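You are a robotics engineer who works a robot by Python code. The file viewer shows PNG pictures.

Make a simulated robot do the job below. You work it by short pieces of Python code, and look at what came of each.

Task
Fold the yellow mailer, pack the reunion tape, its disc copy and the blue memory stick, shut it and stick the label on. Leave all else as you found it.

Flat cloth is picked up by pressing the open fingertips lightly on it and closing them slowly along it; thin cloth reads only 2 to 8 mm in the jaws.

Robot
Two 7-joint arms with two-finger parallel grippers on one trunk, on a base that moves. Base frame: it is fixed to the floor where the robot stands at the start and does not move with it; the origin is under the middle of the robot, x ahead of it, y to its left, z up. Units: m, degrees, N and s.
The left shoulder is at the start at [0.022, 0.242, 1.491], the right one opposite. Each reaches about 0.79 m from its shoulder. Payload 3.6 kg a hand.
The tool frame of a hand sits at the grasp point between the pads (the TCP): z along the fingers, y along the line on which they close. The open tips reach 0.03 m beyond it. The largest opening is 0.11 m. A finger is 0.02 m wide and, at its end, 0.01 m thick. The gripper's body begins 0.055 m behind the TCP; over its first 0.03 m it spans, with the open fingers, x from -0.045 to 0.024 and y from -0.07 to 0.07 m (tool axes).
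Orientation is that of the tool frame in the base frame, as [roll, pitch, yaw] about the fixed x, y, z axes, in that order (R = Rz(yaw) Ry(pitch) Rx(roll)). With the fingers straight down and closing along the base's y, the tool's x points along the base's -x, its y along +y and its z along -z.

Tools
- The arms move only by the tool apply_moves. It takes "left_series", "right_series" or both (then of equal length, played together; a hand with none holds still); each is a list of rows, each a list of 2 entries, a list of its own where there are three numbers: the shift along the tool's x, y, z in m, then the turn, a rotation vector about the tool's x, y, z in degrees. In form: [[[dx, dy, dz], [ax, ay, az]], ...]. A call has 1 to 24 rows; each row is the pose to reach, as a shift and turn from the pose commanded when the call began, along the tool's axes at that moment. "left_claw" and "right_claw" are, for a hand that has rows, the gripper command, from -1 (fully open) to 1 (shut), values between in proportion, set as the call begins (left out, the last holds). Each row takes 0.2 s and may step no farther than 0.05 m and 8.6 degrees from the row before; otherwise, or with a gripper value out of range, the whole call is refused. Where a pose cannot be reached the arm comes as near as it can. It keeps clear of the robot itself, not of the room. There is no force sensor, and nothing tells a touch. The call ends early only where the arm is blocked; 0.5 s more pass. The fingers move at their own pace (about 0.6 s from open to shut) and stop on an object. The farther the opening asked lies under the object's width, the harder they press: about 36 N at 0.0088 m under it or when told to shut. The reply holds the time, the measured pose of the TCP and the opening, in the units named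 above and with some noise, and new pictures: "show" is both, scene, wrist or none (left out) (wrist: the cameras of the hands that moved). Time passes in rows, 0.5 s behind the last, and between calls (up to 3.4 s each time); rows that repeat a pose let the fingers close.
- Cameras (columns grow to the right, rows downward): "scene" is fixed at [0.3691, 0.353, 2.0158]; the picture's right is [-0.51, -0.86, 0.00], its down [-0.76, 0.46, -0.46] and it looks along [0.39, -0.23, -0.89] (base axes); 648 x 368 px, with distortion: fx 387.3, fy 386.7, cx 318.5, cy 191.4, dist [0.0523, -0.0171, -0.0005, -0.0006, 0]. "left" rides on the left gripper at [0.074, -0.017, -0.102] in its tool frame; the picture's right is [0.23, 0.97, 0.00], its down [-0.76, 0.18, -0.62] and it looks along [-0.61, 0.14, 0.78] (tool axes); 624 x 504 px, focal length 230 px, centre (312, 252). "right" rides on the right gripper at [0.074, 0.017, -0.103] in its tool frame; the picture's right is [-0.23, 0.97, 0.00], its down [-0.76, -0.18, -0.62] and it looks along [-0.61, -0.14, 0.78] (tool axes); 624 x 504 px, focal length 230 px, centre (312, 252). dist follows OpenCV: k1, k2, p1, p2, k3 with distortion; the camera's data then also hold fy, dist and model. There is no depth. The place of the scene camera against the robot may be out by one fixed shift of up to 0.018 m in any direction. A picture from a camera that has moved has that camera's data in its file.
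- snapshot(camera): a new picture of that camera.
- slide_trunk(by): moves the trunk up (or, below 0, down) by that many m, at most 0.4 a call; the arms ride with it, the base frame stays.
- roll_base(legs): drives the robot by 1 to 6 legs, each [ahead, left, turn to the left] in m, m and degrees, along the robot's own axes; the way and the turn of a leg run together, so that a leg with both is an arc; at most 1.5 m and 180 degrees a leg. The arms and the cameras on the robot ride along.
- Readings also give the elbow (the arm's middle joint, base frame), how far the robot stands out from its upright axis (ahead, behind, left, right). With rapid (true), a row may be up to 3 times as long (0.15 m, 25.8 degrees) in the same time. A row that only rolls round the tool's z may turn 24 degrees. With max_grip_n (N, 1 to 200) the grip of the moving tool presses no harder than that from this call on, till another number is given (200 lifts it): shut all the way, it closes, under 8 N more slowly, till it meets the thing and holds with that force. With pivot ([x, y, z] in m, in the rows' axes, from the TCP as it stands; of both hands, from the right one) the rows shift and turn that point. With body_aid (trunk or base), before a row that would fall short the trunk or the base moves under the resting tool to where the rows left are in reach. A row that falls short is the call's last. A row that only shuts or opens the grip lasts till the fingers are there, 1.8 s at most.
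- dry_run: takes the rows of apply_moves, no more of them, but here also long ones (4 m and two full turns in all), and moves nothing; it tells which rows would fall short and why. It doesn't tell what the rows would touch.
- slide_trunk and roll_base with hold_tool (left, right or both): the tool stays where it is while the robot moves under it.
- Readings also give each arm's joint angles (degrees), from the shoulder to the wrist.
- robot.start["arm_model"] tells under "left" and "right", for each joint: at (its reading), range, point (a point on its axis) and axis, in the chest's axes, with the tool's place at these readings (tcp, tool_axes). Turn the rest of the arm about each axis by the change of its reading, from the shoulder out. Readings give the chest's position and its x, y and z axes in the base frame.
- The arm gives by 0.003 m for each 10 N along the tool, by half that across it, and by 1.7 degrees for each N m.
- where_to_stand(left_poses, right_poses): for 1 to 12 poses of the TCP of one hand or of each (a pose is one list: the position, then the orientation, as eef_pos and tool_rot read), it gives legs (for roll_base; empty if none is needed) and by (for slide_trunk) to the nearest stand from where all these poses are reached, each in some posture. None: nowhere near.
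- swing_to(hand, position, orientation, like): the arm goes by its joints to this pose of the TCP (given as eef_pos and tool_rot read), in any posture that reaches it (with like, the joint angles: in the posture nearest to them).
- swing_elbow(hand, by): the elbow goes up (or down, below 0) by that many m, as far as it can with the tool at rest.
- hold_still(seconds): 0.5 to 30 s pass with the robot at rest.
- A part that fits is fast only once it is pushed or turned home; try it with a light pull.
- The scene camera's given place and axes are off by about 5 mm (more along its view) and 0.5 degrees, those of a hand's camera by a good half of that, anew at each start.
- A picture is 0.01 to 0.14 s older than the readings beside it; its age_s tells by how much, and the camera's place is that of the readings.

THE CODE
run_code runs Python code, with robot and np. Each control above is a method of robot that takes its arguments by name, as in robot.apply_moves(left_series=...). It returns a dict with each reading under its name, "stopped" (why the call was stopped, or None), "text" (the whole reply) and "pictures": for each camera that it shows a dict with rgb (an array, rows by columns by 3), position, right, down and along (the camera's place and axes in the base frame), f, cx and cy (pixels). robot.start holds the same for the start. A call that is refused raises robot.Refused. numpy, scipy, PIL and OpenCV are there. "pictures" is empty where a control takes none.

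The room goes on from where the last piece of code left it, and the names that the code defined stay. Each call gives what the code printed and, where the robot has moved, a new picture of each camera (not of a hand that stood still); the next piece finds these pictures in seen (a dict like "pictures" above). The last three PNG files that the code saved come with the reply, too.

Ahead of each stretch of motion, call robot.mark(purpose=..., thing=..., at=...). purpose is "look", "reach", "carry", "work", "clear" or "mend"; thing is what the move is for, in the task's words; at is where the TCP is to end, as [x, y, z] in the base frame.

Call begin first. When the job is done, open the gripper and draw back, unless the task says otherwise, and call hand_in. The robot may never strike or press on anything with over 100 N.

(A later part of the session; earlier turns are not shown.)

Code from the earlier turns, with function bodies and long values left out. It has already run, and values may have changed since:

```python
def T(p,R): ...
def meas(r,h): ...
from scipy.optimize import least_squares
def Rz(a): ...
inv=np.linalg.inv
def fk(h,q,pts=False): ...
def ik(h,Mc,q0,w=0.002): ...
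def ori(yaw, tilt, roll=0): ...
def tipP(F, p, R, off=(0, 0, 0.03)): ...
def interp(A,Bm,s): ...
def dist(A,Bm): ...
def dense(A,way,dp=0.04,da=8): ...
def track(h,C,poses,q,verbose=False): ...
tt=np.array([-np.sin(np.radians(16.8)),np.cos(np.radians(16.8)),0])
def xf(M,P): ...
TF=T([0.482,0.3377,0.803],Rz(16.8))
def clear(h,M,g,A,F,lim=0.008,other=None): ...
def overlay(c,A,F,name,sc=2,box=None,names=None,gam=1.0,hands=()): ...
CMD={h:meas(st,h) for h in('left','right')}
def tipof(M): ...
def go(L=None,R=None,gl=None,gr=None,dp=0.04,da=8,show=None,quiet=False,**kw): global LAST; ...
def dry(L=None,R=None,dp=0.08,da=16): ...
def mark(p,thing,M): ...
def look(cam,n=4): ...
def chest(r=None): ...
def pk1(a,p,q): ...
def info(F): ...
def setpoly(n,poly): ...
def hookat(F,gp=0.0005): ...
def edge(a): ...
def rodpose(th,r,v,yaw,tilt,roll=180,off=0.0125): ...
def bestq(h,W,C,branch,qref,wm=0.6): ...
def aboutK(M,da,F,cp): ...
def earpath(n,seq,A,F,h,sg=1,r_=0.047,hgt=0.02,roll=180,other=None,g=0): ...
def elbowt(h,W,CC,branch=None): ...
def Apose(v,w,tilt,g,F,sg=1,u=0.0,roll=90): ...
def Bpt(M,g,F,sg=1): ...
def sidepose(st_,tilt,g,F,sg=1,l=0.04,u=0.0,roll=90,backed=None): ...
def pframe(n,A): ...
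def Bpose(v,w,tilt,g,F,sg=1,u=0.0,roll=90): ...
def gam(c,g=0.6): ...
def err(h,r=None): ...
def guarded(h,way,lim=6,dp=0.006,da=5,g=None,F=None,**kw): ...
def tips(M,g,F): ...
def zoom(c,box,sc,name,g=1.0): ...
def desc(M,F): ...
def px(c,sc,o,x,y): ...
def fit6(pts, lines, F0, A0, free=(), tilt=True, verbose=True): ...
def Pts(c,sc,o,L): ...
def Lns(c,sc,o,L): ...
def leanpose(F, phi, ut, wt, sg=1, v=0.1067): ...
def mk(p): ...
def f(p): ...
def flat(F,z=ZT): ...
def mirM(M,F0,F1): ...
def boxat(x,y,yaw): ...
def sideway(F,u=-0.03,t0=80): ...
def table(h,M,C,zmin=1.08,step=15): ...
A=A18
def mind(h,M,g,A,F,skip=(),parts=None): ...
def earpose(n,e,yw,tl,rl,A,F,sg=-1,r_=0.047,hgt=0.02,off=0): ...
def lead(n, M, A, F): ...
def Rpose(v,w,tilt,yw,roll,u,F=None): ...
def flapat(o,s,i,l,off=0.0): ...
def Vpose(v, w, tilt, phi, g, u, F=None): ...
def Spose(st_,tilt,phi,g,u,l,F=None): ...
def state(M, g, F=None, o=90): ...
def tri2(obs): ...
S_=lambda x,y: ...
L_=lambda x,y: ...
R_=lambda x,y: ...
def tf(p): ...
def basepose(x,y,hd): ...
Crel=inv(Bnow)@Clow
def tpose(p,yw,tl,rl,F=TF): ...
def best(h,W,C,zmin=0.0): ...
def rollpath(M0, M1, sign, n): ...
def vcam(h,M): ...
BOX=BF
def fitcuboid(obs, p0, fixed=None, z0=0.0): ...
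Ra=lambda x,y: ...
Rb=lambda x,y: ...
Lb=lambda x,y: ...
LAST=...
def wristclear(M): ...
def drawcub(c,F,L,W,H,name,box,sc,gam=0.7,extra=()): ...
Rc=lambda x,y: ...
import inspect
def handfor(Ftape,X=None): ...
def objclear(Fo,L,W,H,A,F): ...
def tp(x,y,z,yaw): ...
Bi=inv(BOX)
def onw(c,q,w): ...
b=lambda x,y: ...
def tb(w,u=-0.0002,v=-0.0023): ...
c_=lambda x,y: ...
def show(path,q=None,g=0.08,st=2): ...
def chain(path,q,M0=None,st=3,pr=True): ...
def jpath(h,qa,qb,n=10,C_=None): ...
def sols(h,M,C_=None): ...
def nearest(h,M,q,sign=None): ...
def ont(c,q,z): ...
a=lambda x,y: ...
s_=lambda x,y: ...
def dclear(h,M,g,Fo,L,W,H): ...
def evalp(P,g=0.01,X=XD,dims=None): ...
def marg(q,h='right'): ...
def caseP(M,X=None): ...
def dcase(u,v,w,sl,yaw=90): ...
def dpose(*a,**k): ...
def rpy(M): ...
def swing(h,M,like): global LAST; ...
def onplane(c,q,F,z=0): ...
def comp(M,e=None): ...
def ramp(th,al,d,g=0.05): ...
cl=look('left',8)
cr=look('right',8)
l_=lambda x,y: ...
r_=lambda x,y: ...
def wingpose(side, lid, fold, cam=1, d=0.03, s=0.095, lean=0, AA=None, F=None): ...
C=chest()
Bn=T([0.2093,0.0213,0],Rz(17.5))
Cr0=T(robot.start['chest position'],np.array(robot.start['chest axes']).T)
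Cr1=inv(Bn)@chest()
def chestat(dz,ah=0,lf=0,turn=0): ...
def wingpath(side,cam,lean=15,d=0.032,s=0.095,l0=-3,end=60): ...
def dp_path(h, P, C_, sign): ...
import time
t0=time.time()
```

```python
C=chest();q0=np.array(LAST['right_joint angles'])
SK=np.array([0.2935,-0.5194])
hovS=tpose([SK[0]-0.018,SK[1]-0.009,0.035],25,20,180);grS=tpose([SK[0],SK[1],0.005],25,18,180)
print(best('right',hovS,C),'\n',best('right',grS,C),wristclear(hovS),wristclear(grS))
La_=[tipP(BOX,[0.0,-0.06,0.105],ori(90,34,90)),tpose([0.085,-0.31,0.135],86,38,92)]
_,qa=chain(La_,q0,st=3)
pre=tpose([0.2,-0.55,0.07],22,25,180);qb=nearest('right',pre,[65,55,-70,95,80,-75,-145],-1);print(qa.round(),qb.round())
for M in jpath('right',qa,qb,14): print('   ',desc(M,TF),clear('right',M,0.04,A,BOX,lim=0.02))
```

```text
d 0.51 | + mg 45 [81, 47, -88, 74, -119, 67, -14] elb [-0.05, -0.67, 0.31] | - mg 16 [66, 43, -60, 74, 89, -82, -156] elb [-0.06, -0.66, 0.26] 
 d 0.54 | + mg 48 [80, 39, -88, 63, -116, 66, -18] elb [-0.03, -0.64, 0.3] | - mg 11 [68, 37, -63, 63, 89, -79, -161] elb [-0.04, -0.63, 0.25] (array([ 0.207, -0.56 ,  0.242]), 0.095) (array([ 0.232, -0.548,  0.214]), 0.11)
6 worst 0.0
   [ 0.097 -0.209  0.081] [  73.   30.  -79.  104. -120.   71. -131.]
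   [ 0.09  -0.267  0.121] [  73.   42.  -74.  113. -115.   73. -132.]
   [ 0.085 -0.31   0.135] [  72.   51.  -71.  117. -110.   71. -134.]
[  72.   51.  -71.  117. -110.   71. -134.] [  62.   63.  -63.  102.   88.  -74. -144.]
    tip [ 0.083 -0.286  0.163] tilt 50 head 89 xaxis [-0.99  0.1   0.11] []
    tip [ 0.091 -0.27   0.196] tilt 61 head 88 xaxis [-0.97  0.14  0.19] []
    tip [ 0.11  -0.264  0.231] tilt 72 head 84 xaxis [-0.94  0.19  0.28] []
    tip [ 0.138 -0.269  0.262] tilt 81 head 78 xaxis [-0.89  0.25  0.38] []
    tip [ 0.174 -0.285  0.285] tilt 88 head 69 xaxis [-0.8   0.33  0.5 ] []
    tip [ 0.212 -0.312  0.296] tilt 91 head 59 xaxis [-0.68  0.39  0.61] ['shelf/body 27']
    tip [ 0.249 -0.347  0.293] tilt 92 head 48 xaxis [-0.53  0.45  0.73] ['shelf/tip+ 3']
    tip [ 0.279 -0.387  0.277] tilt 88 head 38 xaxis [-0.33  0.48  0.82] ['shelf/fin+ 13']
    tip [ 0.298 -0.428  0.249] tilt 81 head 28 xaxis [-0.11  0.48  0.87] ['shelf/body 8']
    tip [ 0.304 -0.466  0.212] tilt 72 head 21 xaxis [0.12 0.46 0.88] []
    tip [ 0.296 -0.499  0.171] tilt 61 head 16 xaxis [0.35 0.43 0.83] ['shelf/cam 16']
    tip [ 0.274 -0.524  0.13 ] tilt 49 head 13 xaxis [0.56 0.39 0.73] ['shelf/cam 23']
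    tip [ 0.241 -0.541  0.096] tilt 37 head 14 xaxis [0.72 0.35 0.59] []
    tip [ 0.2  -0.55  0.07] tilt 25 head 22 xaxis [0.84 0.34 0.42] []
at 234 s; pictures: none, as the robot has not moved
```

```python
from scipy.interpolate import PchipInterpolator as PC
def wristpath(h,qa,qb,tips,qmid=None,n=16,C_=None,ts=None):
    # tips: fingertip way points (table frame); j3,j5,j6,j7 interpolated (through qmid at 0.5), j1,j2,j4 solved
    C_=C if C_ is None else C_
    tipf=PC(np.linspace(0,1,len(tips)) if ts is None else ts,np.array(tips,float));qf=PC([0,1],[qa,qb]) if qmid is None else PC([0,.5,1],[qa,qmid,qb])
    out=[];Q=[];x=np.array(qa)[[0,1,3]]
    for s in np.arange(1,n+1)/n:
        q=qf(s).copy()
        def f(x_):
            q[[0,1,3]]=x_;return tf(tipof(C_@fk(h,q)))-tipf(s)
        x=least_squares(f,x,x_scale=50).x;q[[0,1,3]]=x;Q.append(q.copy());out.append(C_@fk(h,q))
    return out,np.array(Q)
qb=ik('right',inv(C)@hovS,np.array([66,43,-60,74,89,-82,-156.]))[0]
a0=tipP(BOX,[0.0,-0.06,0.10],ori(90,34,90));_,qa=chain([a0],q0,pr=False)
tips=[tf(tipof(a0)),[0.085,-0.33,0.125],[0.11,-0.43,0.125],[0.17,-0.50,0.085],tf(tipof(hovS))]
qm=[0,0,-62,0,-55,0,-150]
WP,Q=wristpath('right',qa,qb,tips,qm,n=20)
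Mp=a0
for M,q in zip(WP,Q): print('   ',desc(M,TF),q.round(),np.round(dist(Mp,M),3),clear('right',M,0.04,A,BOX,lim=0.02));Mp=M
chain([a0]+WP,q0,st=3);dry(R=[a0]+WP,dp=0.06,da=14)
```

```text
tip [ 0.09  -0.246  0.108] tilt 39 head 86 xaxis [-1.   -0.   -0.06] [  71.   41.  -75.  112. -116.   66. -134.] [0.025 6.277] []
    tip [ 0.088 -0.268  0.115] tilt 45 head 83 xaxis [-1.    0.02 -0.1 ] [  68.   47.  -73.  116. -112.   59. -136.] [0.024 5.573] []
    tip [ 0.086 -0.289  0.12 ] tilt 49 head 80 xaxis [-0.99  0.06 -0.12] [  64.   53.  -71.  119. -107.   52. -139.] [0.023 5.261] []
    tip [ 0.085 -0.309  0.124] tilt 54 head 77 xaxis [-0.98  0.12 -0.13] [  60.   59.  -69.  121. -101.   45. -141.] [0.022 5.298] []
    tip [ 0.085 -0.33   0.125] tilt 58 head 74 xaxis [-0.97  0.2  -0.12] [  56.   63.  -67.  122.  -95.   38. -143.] [0.021 5.606] []
    tip [ 0.086 -0.351  0.125] tilt 61 head 70 xaxis [-0.95  0.29 -0.1 ] [  52.   68.  -66.  122.  -88.   30. -145.] [0.021 6.086] []
    tip [ 0.09  -0.372  0.125] tilt 64 head 65 xaxis [-0.92  0.38 -0.07] [  47.   72.  -64.  123.  -80.   23. -146.] [0.021 6.58 ] []
    tip [ 0.096 -0.393  0.125] tilt 67 head 60 xaxis [-0.87  0.48 -0.04] [  44.   75.  -63.  123.  -72.   15. -148.] [0.02  6.997] []
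    tip [ 0.103 -0.412  0.125] tilt 69 head 54 xaxis [-0.81  0.58  0.  ] [  40.   77.  -63.  124.  -64.    8. -149.] [0.019 7.31 ] []
    tip [ 0.11  -0.43   0.125] tilt 70 head 48 xaxis [-0.74  0.67  0.05] [  38.   79.  -62.  125.  -55.    0. -150.] [0.017 7.504] []
    tip [ 0.118 -0.447  0.122] tilt 71 head 42 xaxis [-0.64  0.76  0.11] [  35.   80.  -62.  125.  -45.   -8. -151.] [0.016 8.212] []
    tip [ 0.129 -0.463  0.115] tilt 71 head 36 xaxis [-0.52  0.84  0.18] [  34.   79.  -61.  125.  -35.  -16. -152.] [0.017 9.363] []
    tip [ 0.141 -0.477  0.105] tilt 69 head 29 xaxis [-0.37  0.89  0.27] [  33.   78.  -61.  125.  -23.  -24. -153.] [ 0.018 10.175] []
    tip [ 0.155 -0.49   0.095] tilt 66 head 22 xaxis [-0.21  0.91  0.35] [  34.   75.  -61.  124.   -9.  -32. -153.] [ 0.019 10.597] []
    tip [ 0.17  -0.5    0.085] tilt 62 head 17 xaxis [-0.04  0.9   0.42] [  36.   72.  -61.  123.    5.  -40. -154.] [ 0.018 10.674] []
    tip [ 0.187 -0.508  0.076] tilt 57 head 12 xaxis [0.13 0.87 0.47] [  41.   68.  -60.  121.   20.  -48. -155.] [ 0.02 10.8 ] []
    tip [ 0.206 -0.515  0.066] tilt 50 head 8 xaxis [0.31 0.81 0.5 ] [  46.   64.  -60.  116.   36.  -56. -155.] [ 0.023 11.416] []
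    tip [ 0.227 -0.521  0.056] tilt 41 head 6 xaxis [0.49 0.72 0.49] [  52.   59.  -60.  108.   53.  -65. -156.] [ 0.026 12.696] []
    tip [ 0.251 -0.526  0.046] tilt 30 head 9 xaxis [0.67 0.59 0.44] [  59.   52.  -60.   95.   71.  -73. -156.] [ 0.029 14.993] []
    tip [ 0.275 -0.528  0.035] tilt 20 head 25 xaxis [0.85 0.4  0.34] [  66.   43.  -60.   74.   89.  -82. -156.] [ 0.032 18.891] ['shelf/wrist 23']
42 worst 0.0001
   [ 0.097 -0.209  0.078] [  72.   30.  -79.  104. -120.   71. -131.]
   [ 0.09  -0.246  0.108] [  70.   40.  -74.  112. -116.   67. -134.]
   [ 0.085 -0.309  0.124] [  56.   58.  -65.  121. -103.   48. -141.]
   [ 0.086 -0.351  0.125] [  46.   67.  -59.  122.  -91.   33. -144.]
   [ 0.093 -0.382  0.125] [  38.   72.  -55.  123.  -81.   22. -145.]
   [ 0.103 -0.412  0.125] [  32.   76.  -53.  124.  -73.   10. -142.]
   [ 0.114 -0.438  0.124] [  43.   80.  -69.  125.  -60.   -5. -139.]
   [ 0.129 -0.463  0.115] [  46.   80.  -75.  125.  -41.  -18. -143.]
   [ 0.148 -0.484  0.1  ] [  49.   78.  -78.  125.  -21.  -30. -145.]
   [ 0.17  -0.5    0.085] [  53.   74.  -79.  123.    0.  -41. -145.]
   [ 0.196 -0.512  0.071] [  59.   69.  -80.  118.   25.  -50. -146.]
   [ 0.22  -0.519  0.06 ] [  66.   63.  -80.  111.   46.  -57. -148.]
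   [ 0.243 -0.524  0.049] [  71.   57.  -80.   99.   66.  -62. -151.]
   [ 0.263 -0.527  0.04 ] [  74.   51.  -79.   85.   84.  -68. -154.]
   [ 0.276 -0.528  0.035] [  76.   46.  -78.   74.   95.  -72. -157.]
23 rows: every row is in reach
at 234 s; pictures: scene
```

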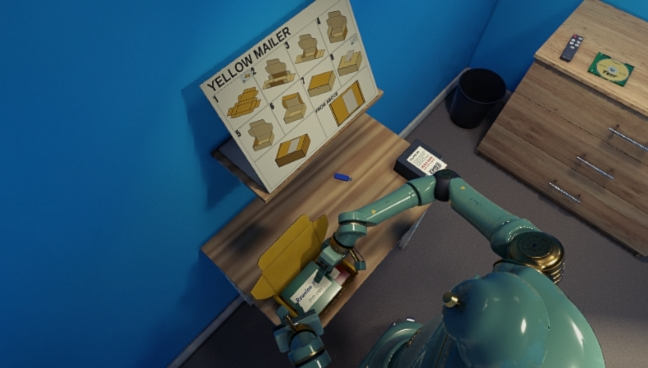

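```python
def even(P,A0,dp=0.04,da=8.3):
    P=[A0]+list(P);c=np.r_[0,np.cumsum([max(dist(a,b)[0]/dp,dist(a,b)[1]/da,1e-9) for a,b in zip(P,P[1:])])];n=int(np.ceil(c[-1]));out=[]
    for s in np.arange(1,n+1)/n*c[-1]:
        i=min(np.searchsorted(c,s-1e-9),len(P)-1);out.append(interp(P[i-1],P[i],float(np.clip((s-c[i-1])/(c[i]-c[i-1]),0,1))))
    return out
WP,Q=wristpath('right',qa,qb,tips,qm,n=40)
P=even([a0]+WP,CMD['right'],0.035,8.4);print(len(P))
mark('reach','blue memory stick',grS)
r=go(R=P,gr=0.04,dp=0.045,da=8.55,max_grip_n=200)
print(desc(meas(r,'right'),TF))
cr=look('right',6);Fs=TF@T([0.295,-0.5186,0],Rz(26.9));drawcub(cr,Fs,0.049,0.017,0.008,'r.png',(180,60,440,320),4)
```

```text
24
left tip [-0.0051  0.1169  0.1395] err mm [ 0.7 -0.6 -1.1] deg 0.1 w 0.035 q [ 82.  63. -89. 142.  60. -78. -95.] elb t 0.47 z 1.13
right tip [ 0.1794 -0.3604  0.0328] err mm [-1.1  3.  -1. ] deg 0.6 w 0.0398 q [  78.   46.  -82.   74.   97.  -70. -157.] elb t -0.49 z 1.10
t 239.4 stopped None
tip [ 0.274 -0.525  0.034] tilt 20 head 27 xaxis [0.85 0.4  0.35]
at 239 s; pictures: scene, right, r.png
```

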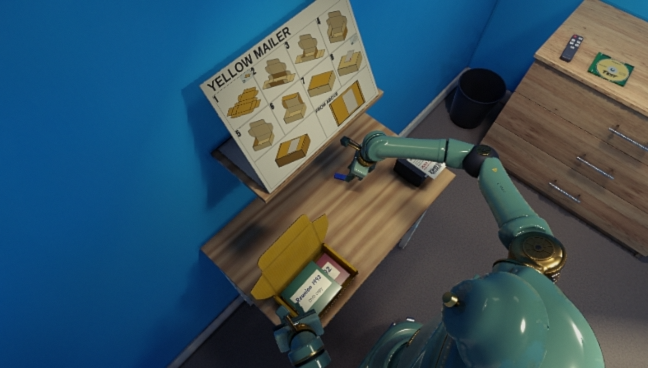

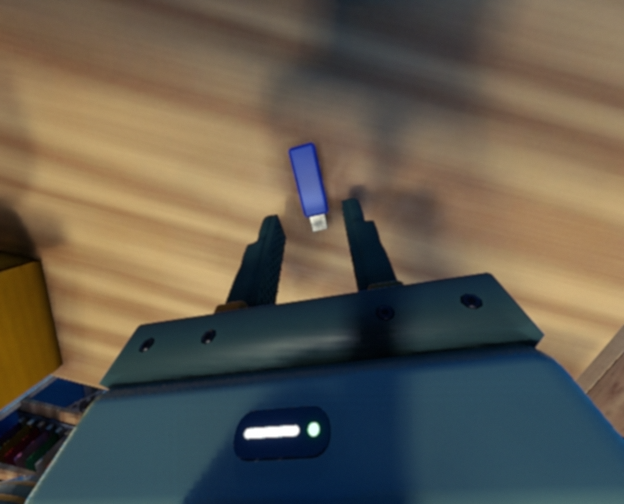

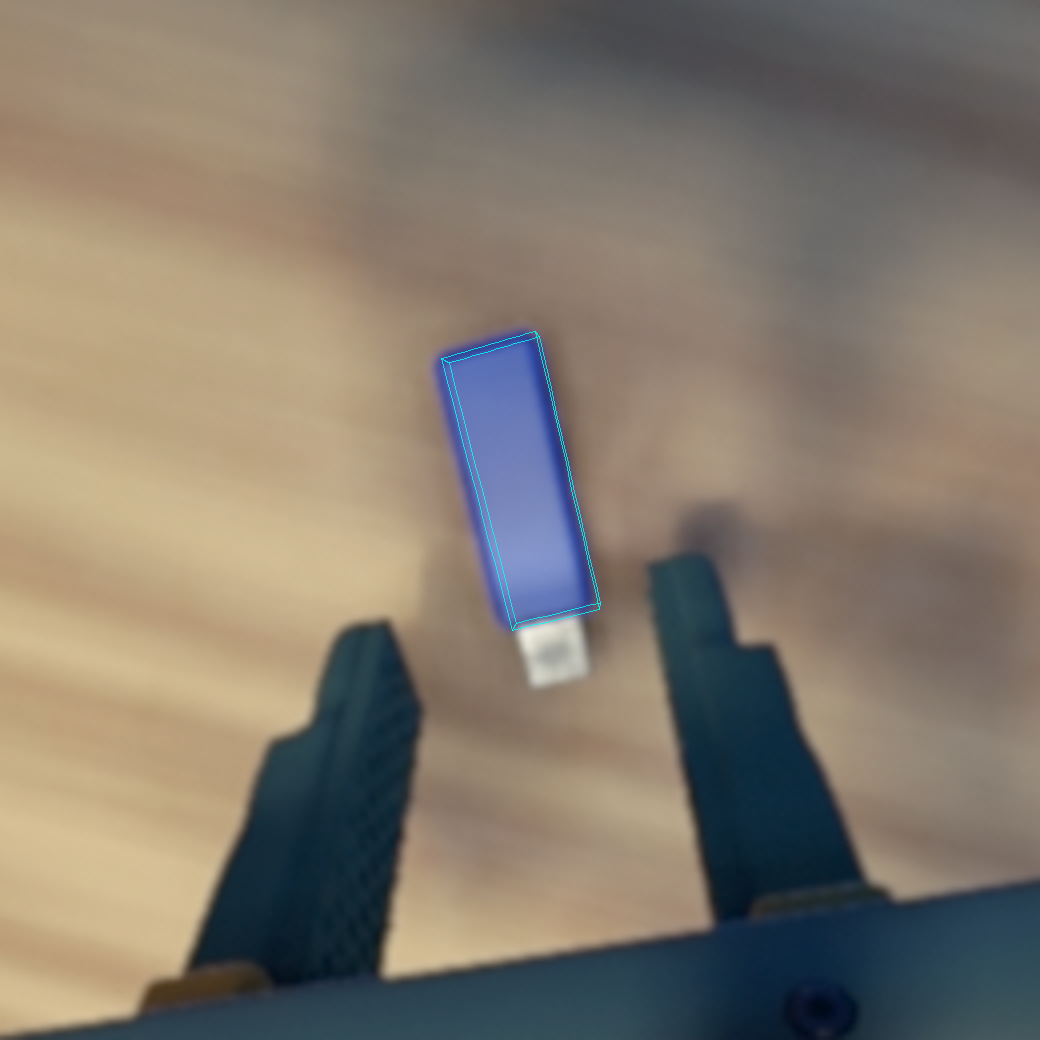

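```python
grS=tpose([0.2945,-0.5212,0.0052],25.5,16,180)
r=go(R=[grS],dp=0.013)
print(desc(meas(r,'right'),TF))
if np.linalg.norm(err('right'))<6:
    r=go(R=[grS],gr=0.0,max_grip_n=15)
cr=look('right',6);zoom(cr,(220,110,400,290),5,'r.png',0.6)
```

```text
left tip [-0.0054  0.1168  0.1396] err mm [ 0.5 -0.6 -1. ] deg 0.1 w 0.035 q [ 82.  63. -89. 142.  60. -78. -95.] elb t 0.47 z 1.13
right tip [ 0.2006 -0.3551  0.0019] err mm [ 1.1  1.1 -2. ] deg 0.2 w 0.0398 q [  77.   37.  -82.   60.   99.  -72. -163.] elb t -0.45 z 1.09
t 240.5 stopped None
tip [ 0.296 -0.52   0.003] tilt 16 head 26 xaxis [0.87 0.41 0.28]
left tip [-0.0051  0.1171  0.1394] err mm [ 0.8 -0.4 -1.2] deg 0.1 w 0.035 q [ 82.  63. -89. 142.  60. -78. -95.] elb t 0.47 z 1.13
right tip [ 0.2008 -0.354   0.0033] err mm [ 1.3  2.2 -0.7] deg 0.2 w 0.0193 q [  77.   37.  -82.   59.   99.  -72. -163.] elb t -0.44 z 1.09
t 242.2 stopped None
at 242 s; pictures: scene, right, r.png
```

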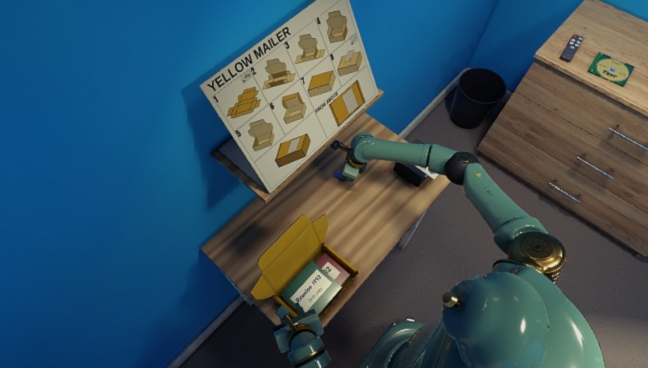

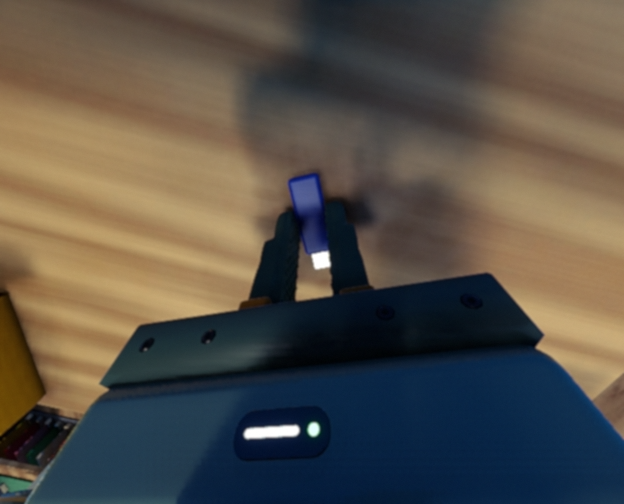

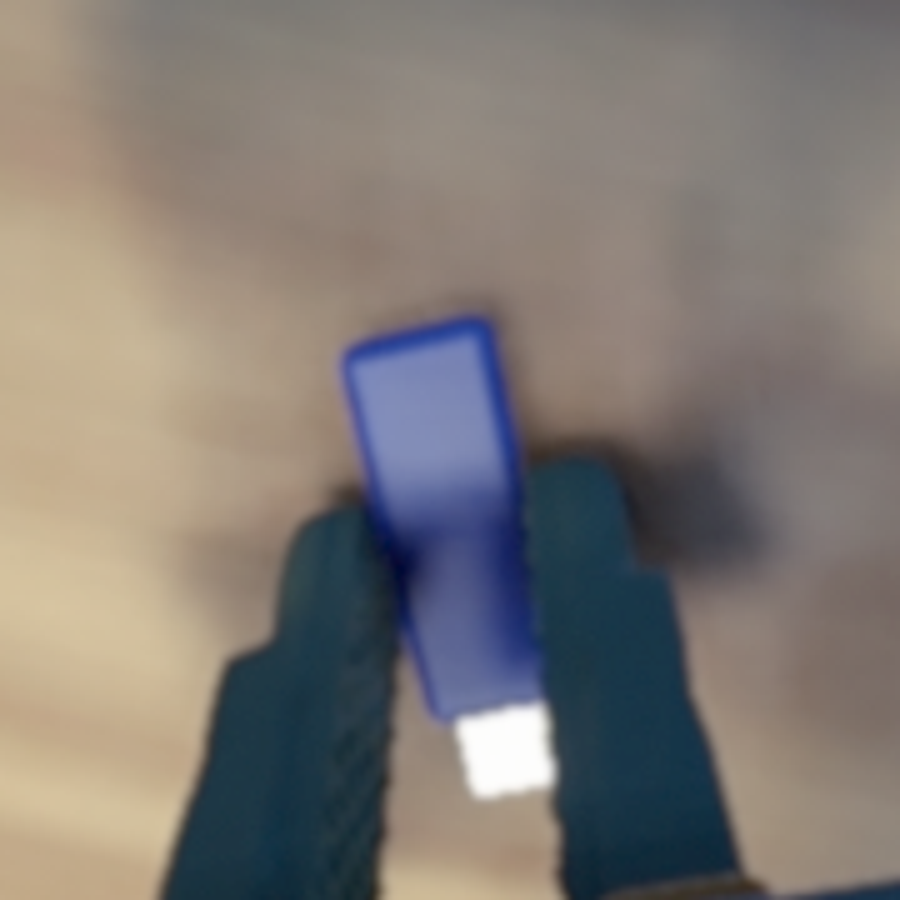

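```python
C=chest();q0=LAST['right_joint angles']
plS=tipP(BOX,[0.002,-0.012,0.0385+0.006],ori(-90,11,180))
way=[tpose([0.285,-0.522,0.025],24,17,180),tpose([0.21,-0.505,0.06],0,12,180),tpose([0.125,-0.42,0.095],-40,6,180),tpose([0.092,-0.30,0.10],-80,6,180),tipP(BOX,[0.0,-0.04,0.088],ori(-90,10,180)),tipP(BOX,[0.002,-0.014,0.06],ori(-90,11,180))]
P=even(way,CMD['right'],0.036,8.3);print(len(P))
for M in P+[plS]:
    cc=clear('right',M,0.03,A,BOX,lim=0.012,other=('left',CMD['left'],0.035))
    if cc: print(desc(M,TF),cc)
chain(way+[plS],q0,st=4);dry(R=way+[plS])
```

```text
18
tip [ 0.277 -0.52   0.029] tilt 16 head 22 xaxis [0.89 0.35 0.28] ['shelf/wrist 24']
tip [ 0.253 -0.515  0.04 ] tilt 15 head 15 xaxis [0.94 0.23 0.26] ['shelf/wrist 25']
tip [ 0.097 -0.179  0.061] tilt 11 head -90 xaxis [ 0.   -0.98  0.19] ['HAND body2/body 14']
tip [ 0.097 -0.177  0.046] tilt 11 head -90 xaxis [ 0.   -0.98  0.19] ['lid/body 12', 'HAND wrist/body 23']
27 worst 0.0
   [ 0.285 -0.522  0.025] [  79.   42.  -83.   68.   98.  -73. -157.]
   [ 0.225 -0.508  0.053] [  84.   49.  -88.   89.   96.  -83. -117.]
   [ 0.174 -0.469  0.075] [ 89.  48. -93. 101. 101. -93. -78.]
   [ 0.125 -0.42   0.095] [ 96.  43. -99. 109. 110. -99. -41.]
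   [ 0.106 -0.352  0.098] [ 100.   31. -103.  107.  114.  -99.   -9.]
   [ 0.093 -0.276  0.097] [ 103.   16. -107.  100.  120.  -97.   16.]
   [ 0.096 -0.192  0.075] [ 101.   -3. -109.   80.  124.  -99.   23.]
   [ 0.097 -0.177  0.046] [  96.   -7. -110.   74.  122.  -98.   21.]
13 rows: every row is in reach
at 242 s; pictures: scene
```

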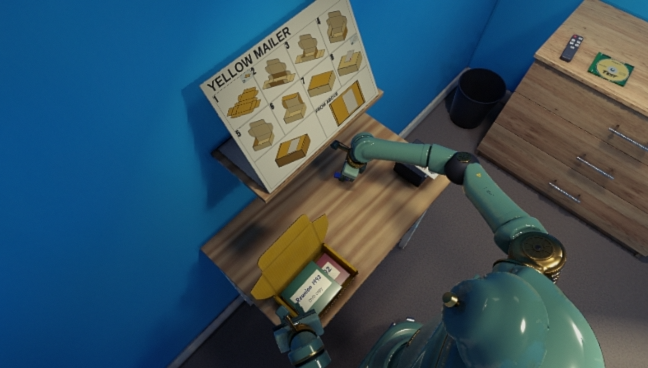

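```python
preL=wingpose(1,-7,0,1,d=0.042,s=0.15,lean=15)[0];print(desc(preL,BOX),best('left',preL,C))
mL=tipP(BOX,[0.03,0.165,0.19],ori(-55,28,180-80))
pl1,ro=rollpath(CMD['left'],preL,0,16);print(ro)
PL=[]
for i,M in enumerate(pl1):
    s=(i+1)/16;tp_=(1-s)*xf(Bi,tipof(CMD['left']))[0]+s*xf(Bi,tipof(preL))[0]+np.array([-0.025,0.02,0.025])*np.sin(np.pi*s)
    PL.append(tipP(BOX,tp_,BOX[:3,:3].T@M[:3,:3]))
Q,w=track('left',C,PL,LAST['left_joint angles']);print(w)
for M,q in list(zip(PL,Q))[1::2]: print(desc(M,BOX),q.round(),clear('left',M,0.035,A,BOX,lim=0.02),'elb t %.2f'%(xf(C,fk('left',q,True)[1][3])[0]@tt))
dry(L=PL,R=P)
```

```text
tip [0.097 0.141 0.21 ] tilt 18 head -124 xaxis [-0.05  0.97 -0.25] d 0.52 | + mg 48 [101, 36, -87, 73, -109, 116, 91] elb [-0.02, 0.18, 0.39] | - mg 20 [88, 33, -63, 73, 144, -135, 2] elb [-0.01, 0.17, 0.34]
-122.48151881234539
9.734218780324412e-06
tip [-0.003  0.128  0.159] tilt 35 head -28 xaxis [ 0.83 -0.09  0.55] [ 87.  65. -86. 139.  76. -77. -89.] [] elb t 0.47
tip [0.002 0.137 0.175] tilt 30 head -33 xaxis [0.91 0.14 0.4 ] [ 91.  65. -84. 134.  91. -79. -82.] [] elb t 0.47
tip [0.01  0.145 0.19 ] tilt 26 head -41 xaxis [0.91 0.36 0.22] [ 95.  64. -84. 128. 104. -83. -72.] [] elb t 0.47
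tip [0.021 0.149 0.2  ] tilt 21 head -51 xaxis [0.83 0.56 0.04] [ 99.  61. -85. 120. 115. -87. -62.] [] elb t 0.46
tip [0.035 0.151 0.207] tilt 18 head -65 xaxis [ 0.68  0.72 -0.12] [103.  56. -88. 111. 125. -91. -51.] [] elb t 0.45
tip [0.054 0.149 0.21 ] tilt 16 head -84 xaxis [ 0.47  0.85 -0.23] [106.  51. -92. 100. 134. -96. -40.] [] elb t 0.43
tip [0.075 0.146 0.21 ] tilt 16 head -106 xaxis [ 0.22  0.94 -0.28] [ 108.   44.  -96.   88.  142. -100.  -30.] [] elb t 0.40
tip [0.097 0.141 0.21 ] tilt 18 head -124 xaxis [-0.05  0.97 -0.25] [ 109.   36. -101.   73.  152. -107.  -20.] [] elb t 0.36
18 rows: every row is in reach
at 242 s; pictures: scene
```

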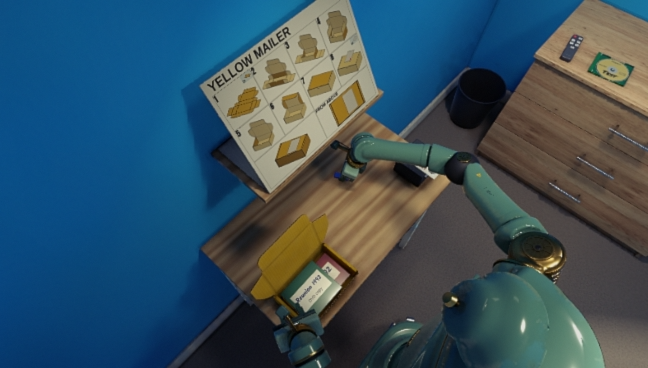

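```python
plS=tipP(BOX,[0.001,-0.014,0.0465],ori(-90,11,180))
PR=P+dense(P[-1],[plS],0.007,8)
PLL=even(PL,CMD['left'],0.03,7);PLL=PLL+[PLL[-1]]*(len(PR)-len(PLL));print(len(PR),len(PLL))
mark('carry','blue memory stick',plS)
r=go(L=PLL,R=PR,dp=0.045,da=8.55)
cr=look('right',6);cl=look('left',6);overlay(cl,A,BOX,'l.png',1.8,gam=0.7);overlay(cr,A,BOX,'r.png',1.8,gam=0.7)
```

```text
20 20
left tip [0.0989 0.1376 0.2092] err mm [ 1.7 -3.4 -0.3] deg 0.4 w 0.035 q [ 108.   35.  -98.   73.  150. -108.  -18.] elb t 0.36 z 1.22
right tip [ 0.003  -0.0121  0.0471] err mm [2.  1.9 0.6] deg 0.5 w 0.0193 q [  96.   -6. -109.   75.  120.  -98.   22.] elb t -0.22 z 1.16
t 246.8 stopped None
at 247 s; pictures: scene, right, left, l.png, r.png
```

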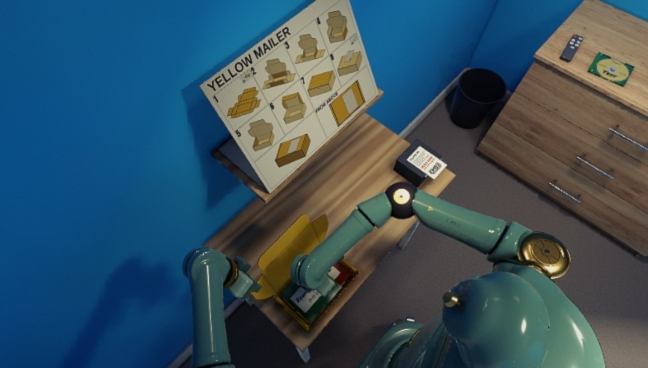

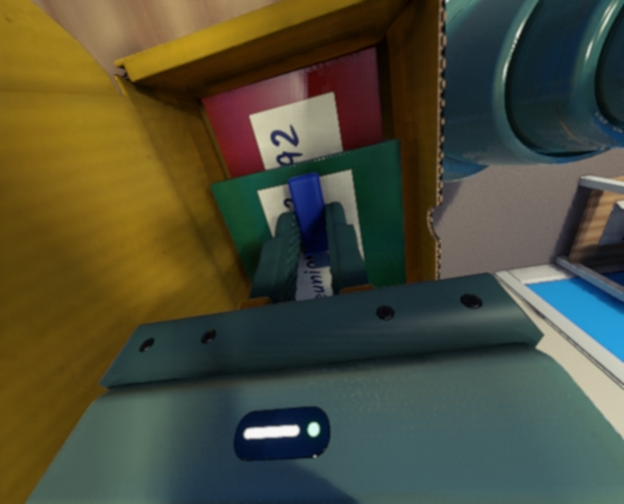

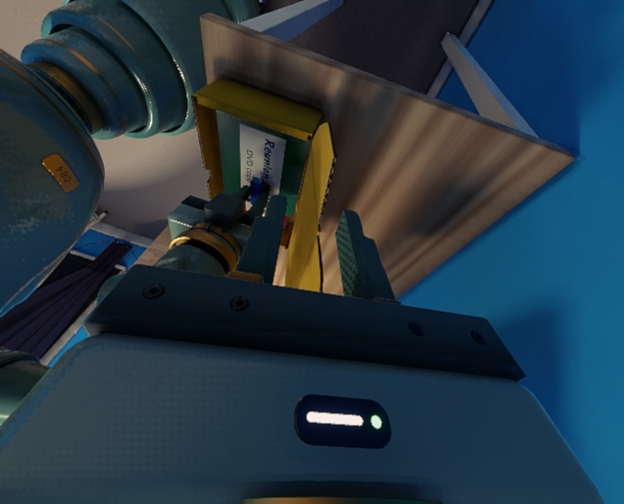

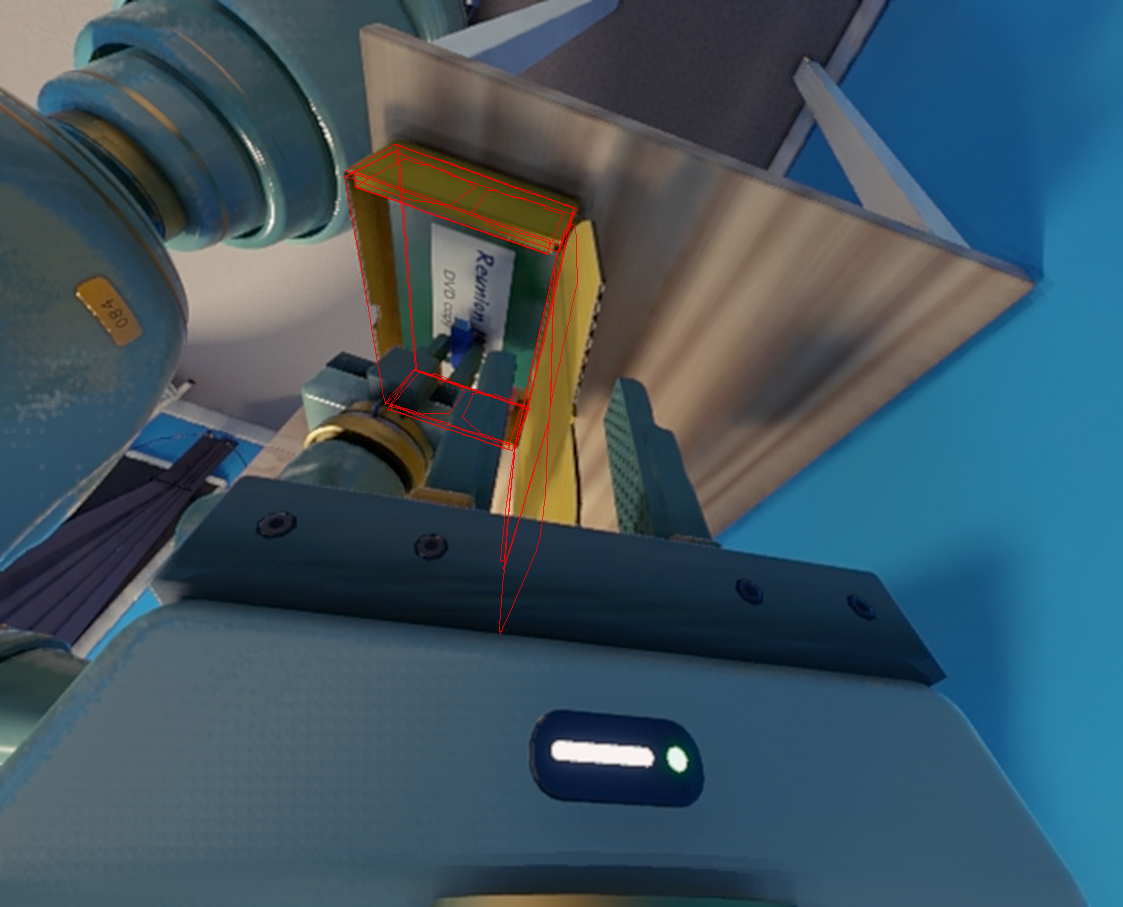

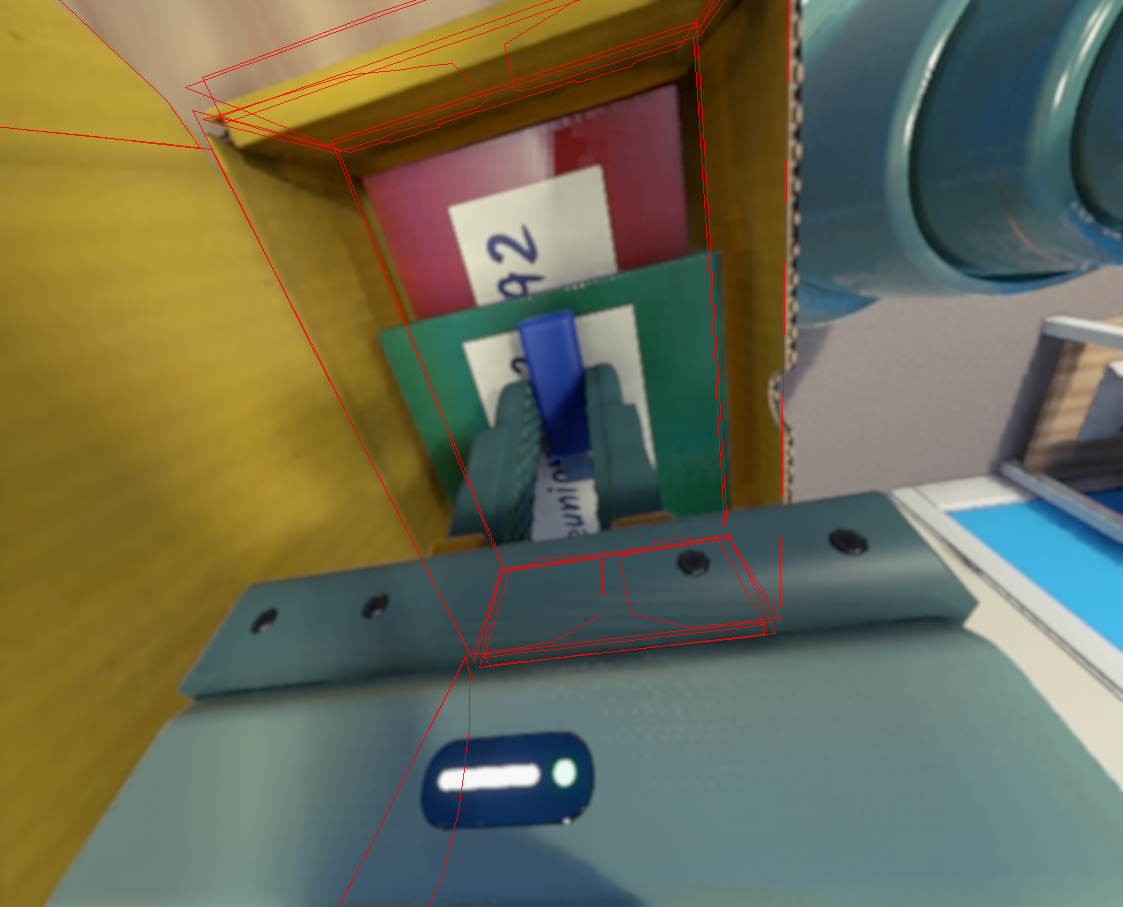

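```python
plS2=tipP(BOX,[0.001,-0.014,0.044],ori(-90,12,180))
r=go(R=[plS2],quiet=True)
mark('clear','blue memory stick',tipP(BOX,[0.001,-0.014,0.2],ori(-90,12,180)))
r=go(R=[plS2],gr=0.035,max_grip_n=200)
cl=look('left',8);cr=look('right',4);cs=look('scene',8);zoom(cl,(180,60,400,300),4.6,'l.png',0.6);zoom(cr,(200,100,440,300),3,'r.png',0.6);overlay(cs,A,BOX,'s.png',6,(235,200,375,340),gam=0.7)
```

```text
left tip [0.0986 0.138  0.2089] err mm [ 1.4 -3.  -0.6] deg 0.3 w 0.035 q [ 107.   35.  -98.   73.  150. -108.  -18.] elb t 0.36 z 1.22
right tip [ 0.0025 -0.0127  0.0451] err mm [1.5 1.3 1.1] deg 0.3 w 0.0353 q [  95.   -7. -109.   73.  122. -100.   22.] elb t -0.21 z 1.16
t 248.2 stopped None
at 248 s; pictures: scene, right, l.png, r.png, s.png
```

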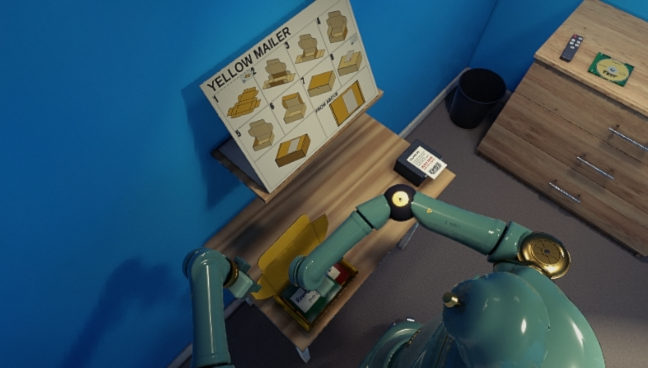

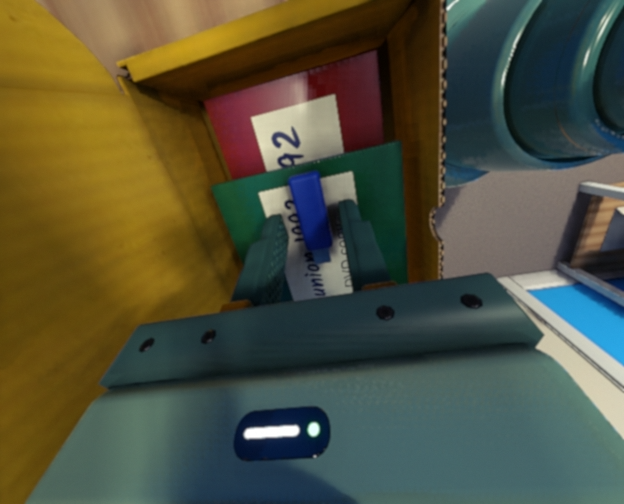

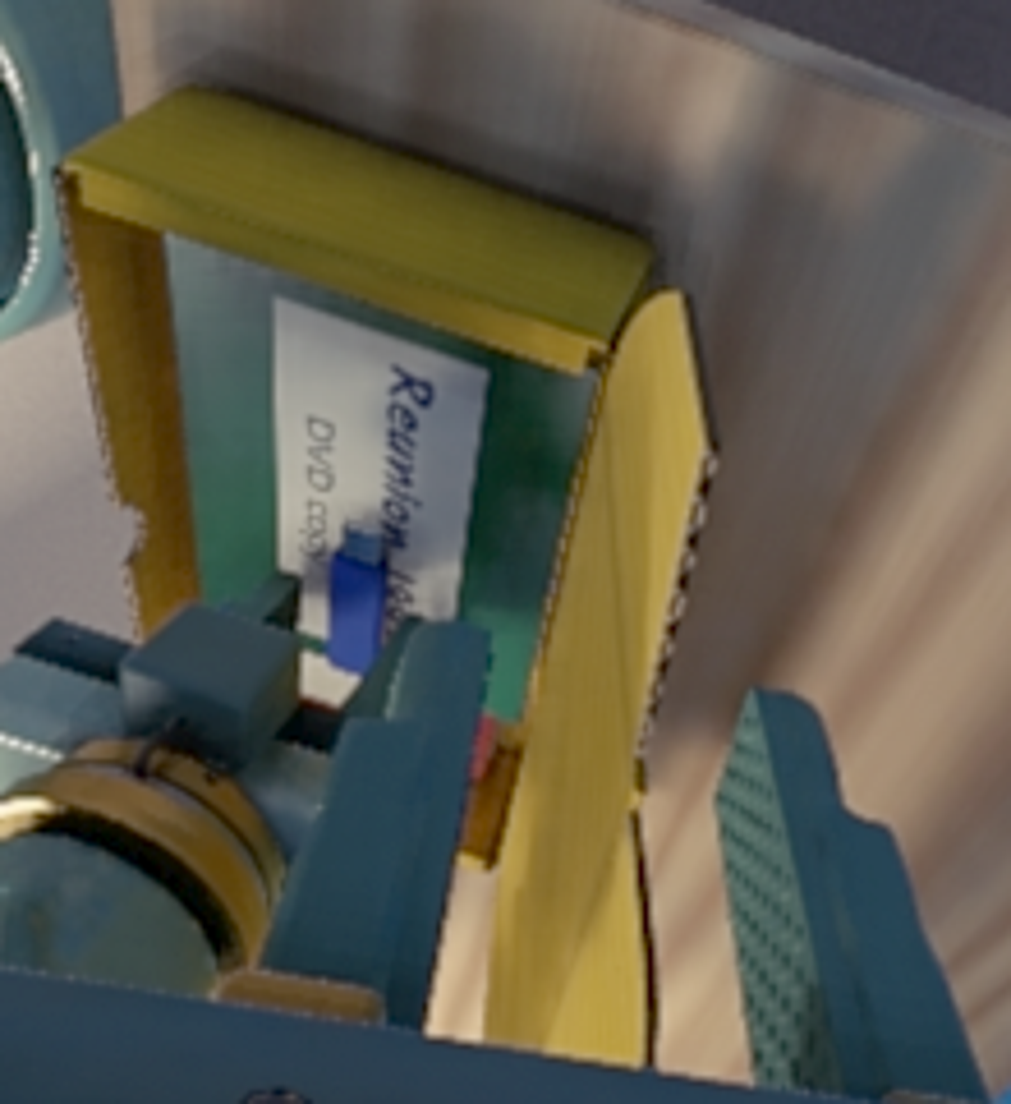

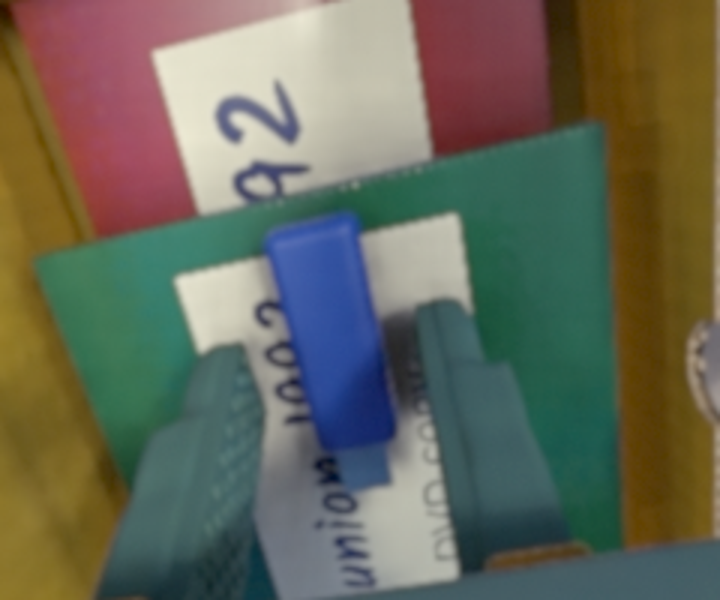

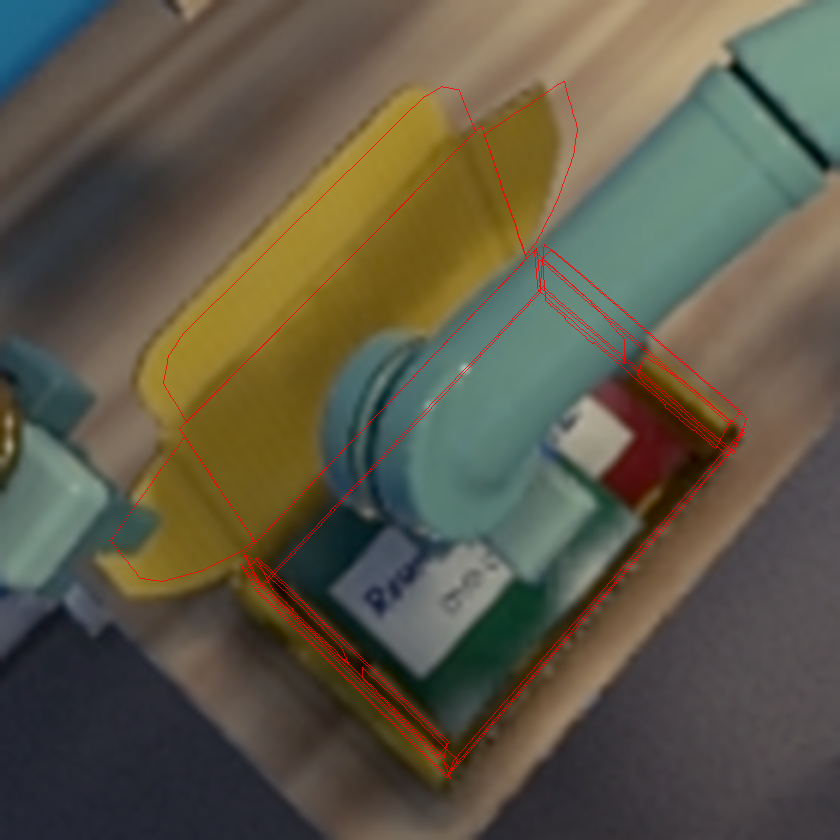

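```python
l_=lambda x,y:px(cl,4.6,(180,60),x,y)
pts=[(cl,l_(712,452),'wL',(0.235,0.152,0)),(cl,l_(640,788),'wL',(0.254,0.099,0)),(cl,l_(685,292),'wL',(0.19,0.152,0)),
     (cl,l_(192,87),'oL',(-0.0685,0.11,-0.002)),(cl,l_(655,245),'oL',(0.0685,0.11,-0.002)),(cl,l_(62,163),'oL',(-0.0685,0.173,-0.0015)),(cl,l_(612,343),'oL',(0.0685,0.173,-0.0015))]
F2,A2=fit6(pts,[],BOX,A,free=('lid','wL'),tilt=False)
overlay(cl,A2,F2,'l.png',4.6,(180,60,400,300),gam=0.6)
def pl6(M): return [float(x) for x in M[:3,3]]+rpy(M)
A['lid']=A2['lid']
AK=dict(A);AK['K']=88.5
for lean,endl in((15,61.5),(5,61.5)):
    LP=[wingpose(1,l,f,1,0.03,0.094,lean,AK)[0] for l,f in((-14,0),(8,0),(22,100),(endl,100))];RP_=[wingpose(-1,l,f,1,0.03,0.094,lean,AK)[0] for l,f in((8,0),(8,0),(22,100),(endl,100))]
    print(robot.where_to_stand(left_poses=[pl6(M) for M in LP],right_poses=[pl6(M) for M in RP_])['text'])
```

```text
shift mm [4.1 1.5 0. ] yaw/rx/ry [ 0.54  0.   -0.  ] {'lid': -13.9, 'wL': -0.1} res [ 0.  -0.5  0.5 -4.8 -0.6  3.1 -0.3  0.4  0.9  1.1  0.9 -1.  -0.7  0.2]
legs: [[0.0, 0.075, 0.0], [0.0, 0.0, -15.0]]
by: 0.0
legs: [[0.075, 0.075, 0.0], [0.0, 0.0, -15.0]]
by: 0.1
at 248 s; pictures: scene, l.png
```

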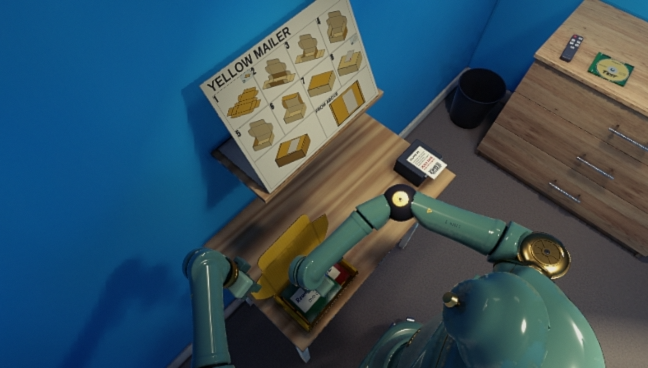

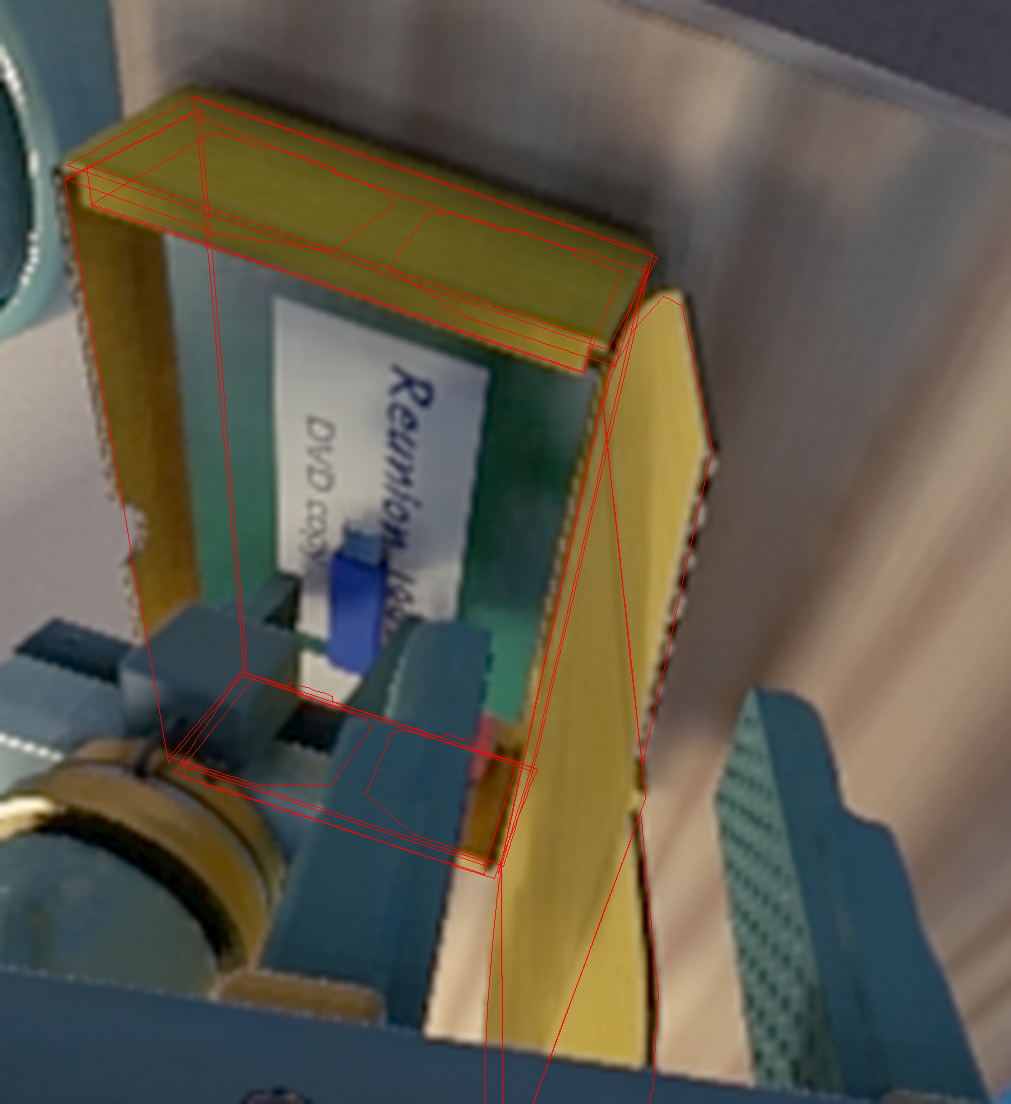

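```python
def wts(L=None,R=None):
    a={}
    if L: a['left_poses']=[pl6(M) for M in L]
    if R: a['right_poses']=[pl6(M) for M in R]
    return robot.where_to_stand(**a)['text'].replace('\n',' ')
for lean in (15,0):
    for l,f in((-14,0),(8,0),(22,100),(45,100),(55,100),(61.5,100)):
        print(lean,l,f,'L:',wts(L=[wingpose(1,l,f,1,0.03,0.094,lean,AK)[0]]),'| R:',wts(R=[wingpose(-1,max(l,8),f,1,0.03,0.094,lean,AK)[0]]))
```

```text
15 -14 0 L: legs: [[0.075, 0.0, 0.0]] by: 0.0 | R: legs: [] by: 0.0
15 8 0 L: legs: [] by: 0.0 | R: legs: [] by: 0.0
15 22 100 L: legs: [] by: 0.1 | R: legs: [] by: 0.0
15 45 100 L: legs: [] by: 0.0 | R: legs: [] by: 0.1
15 55 100 L: legs: [] by: 0.0 | R: legs: [] by: 0.1
15 61.5 100 L: legs: [] by: 0.0 | R: legs: [] by: 0.1
0 -14 0 L: legs: [[0.075, 0.0, 0.0]] by: 0.0 | R: legs: [] by: 0.0
0 8 0 L: legs: [] by: 0.0 | R: legs: [] by: 0.0
0 22 100 L: legs: [] by: 0.1 | R: legs: [] by: 0.0
0 45 100 L: legs: [] by: 0.0 | R: legs: [] by: 0.0
0 55 100 L: legs: [] by: 0.0 | R: legs: [] by: 0.0
0 61.5 100 L: legs: [] by: 0.0 | R: legs: [] by: 0.1
at 248 s; pictures: scene
```

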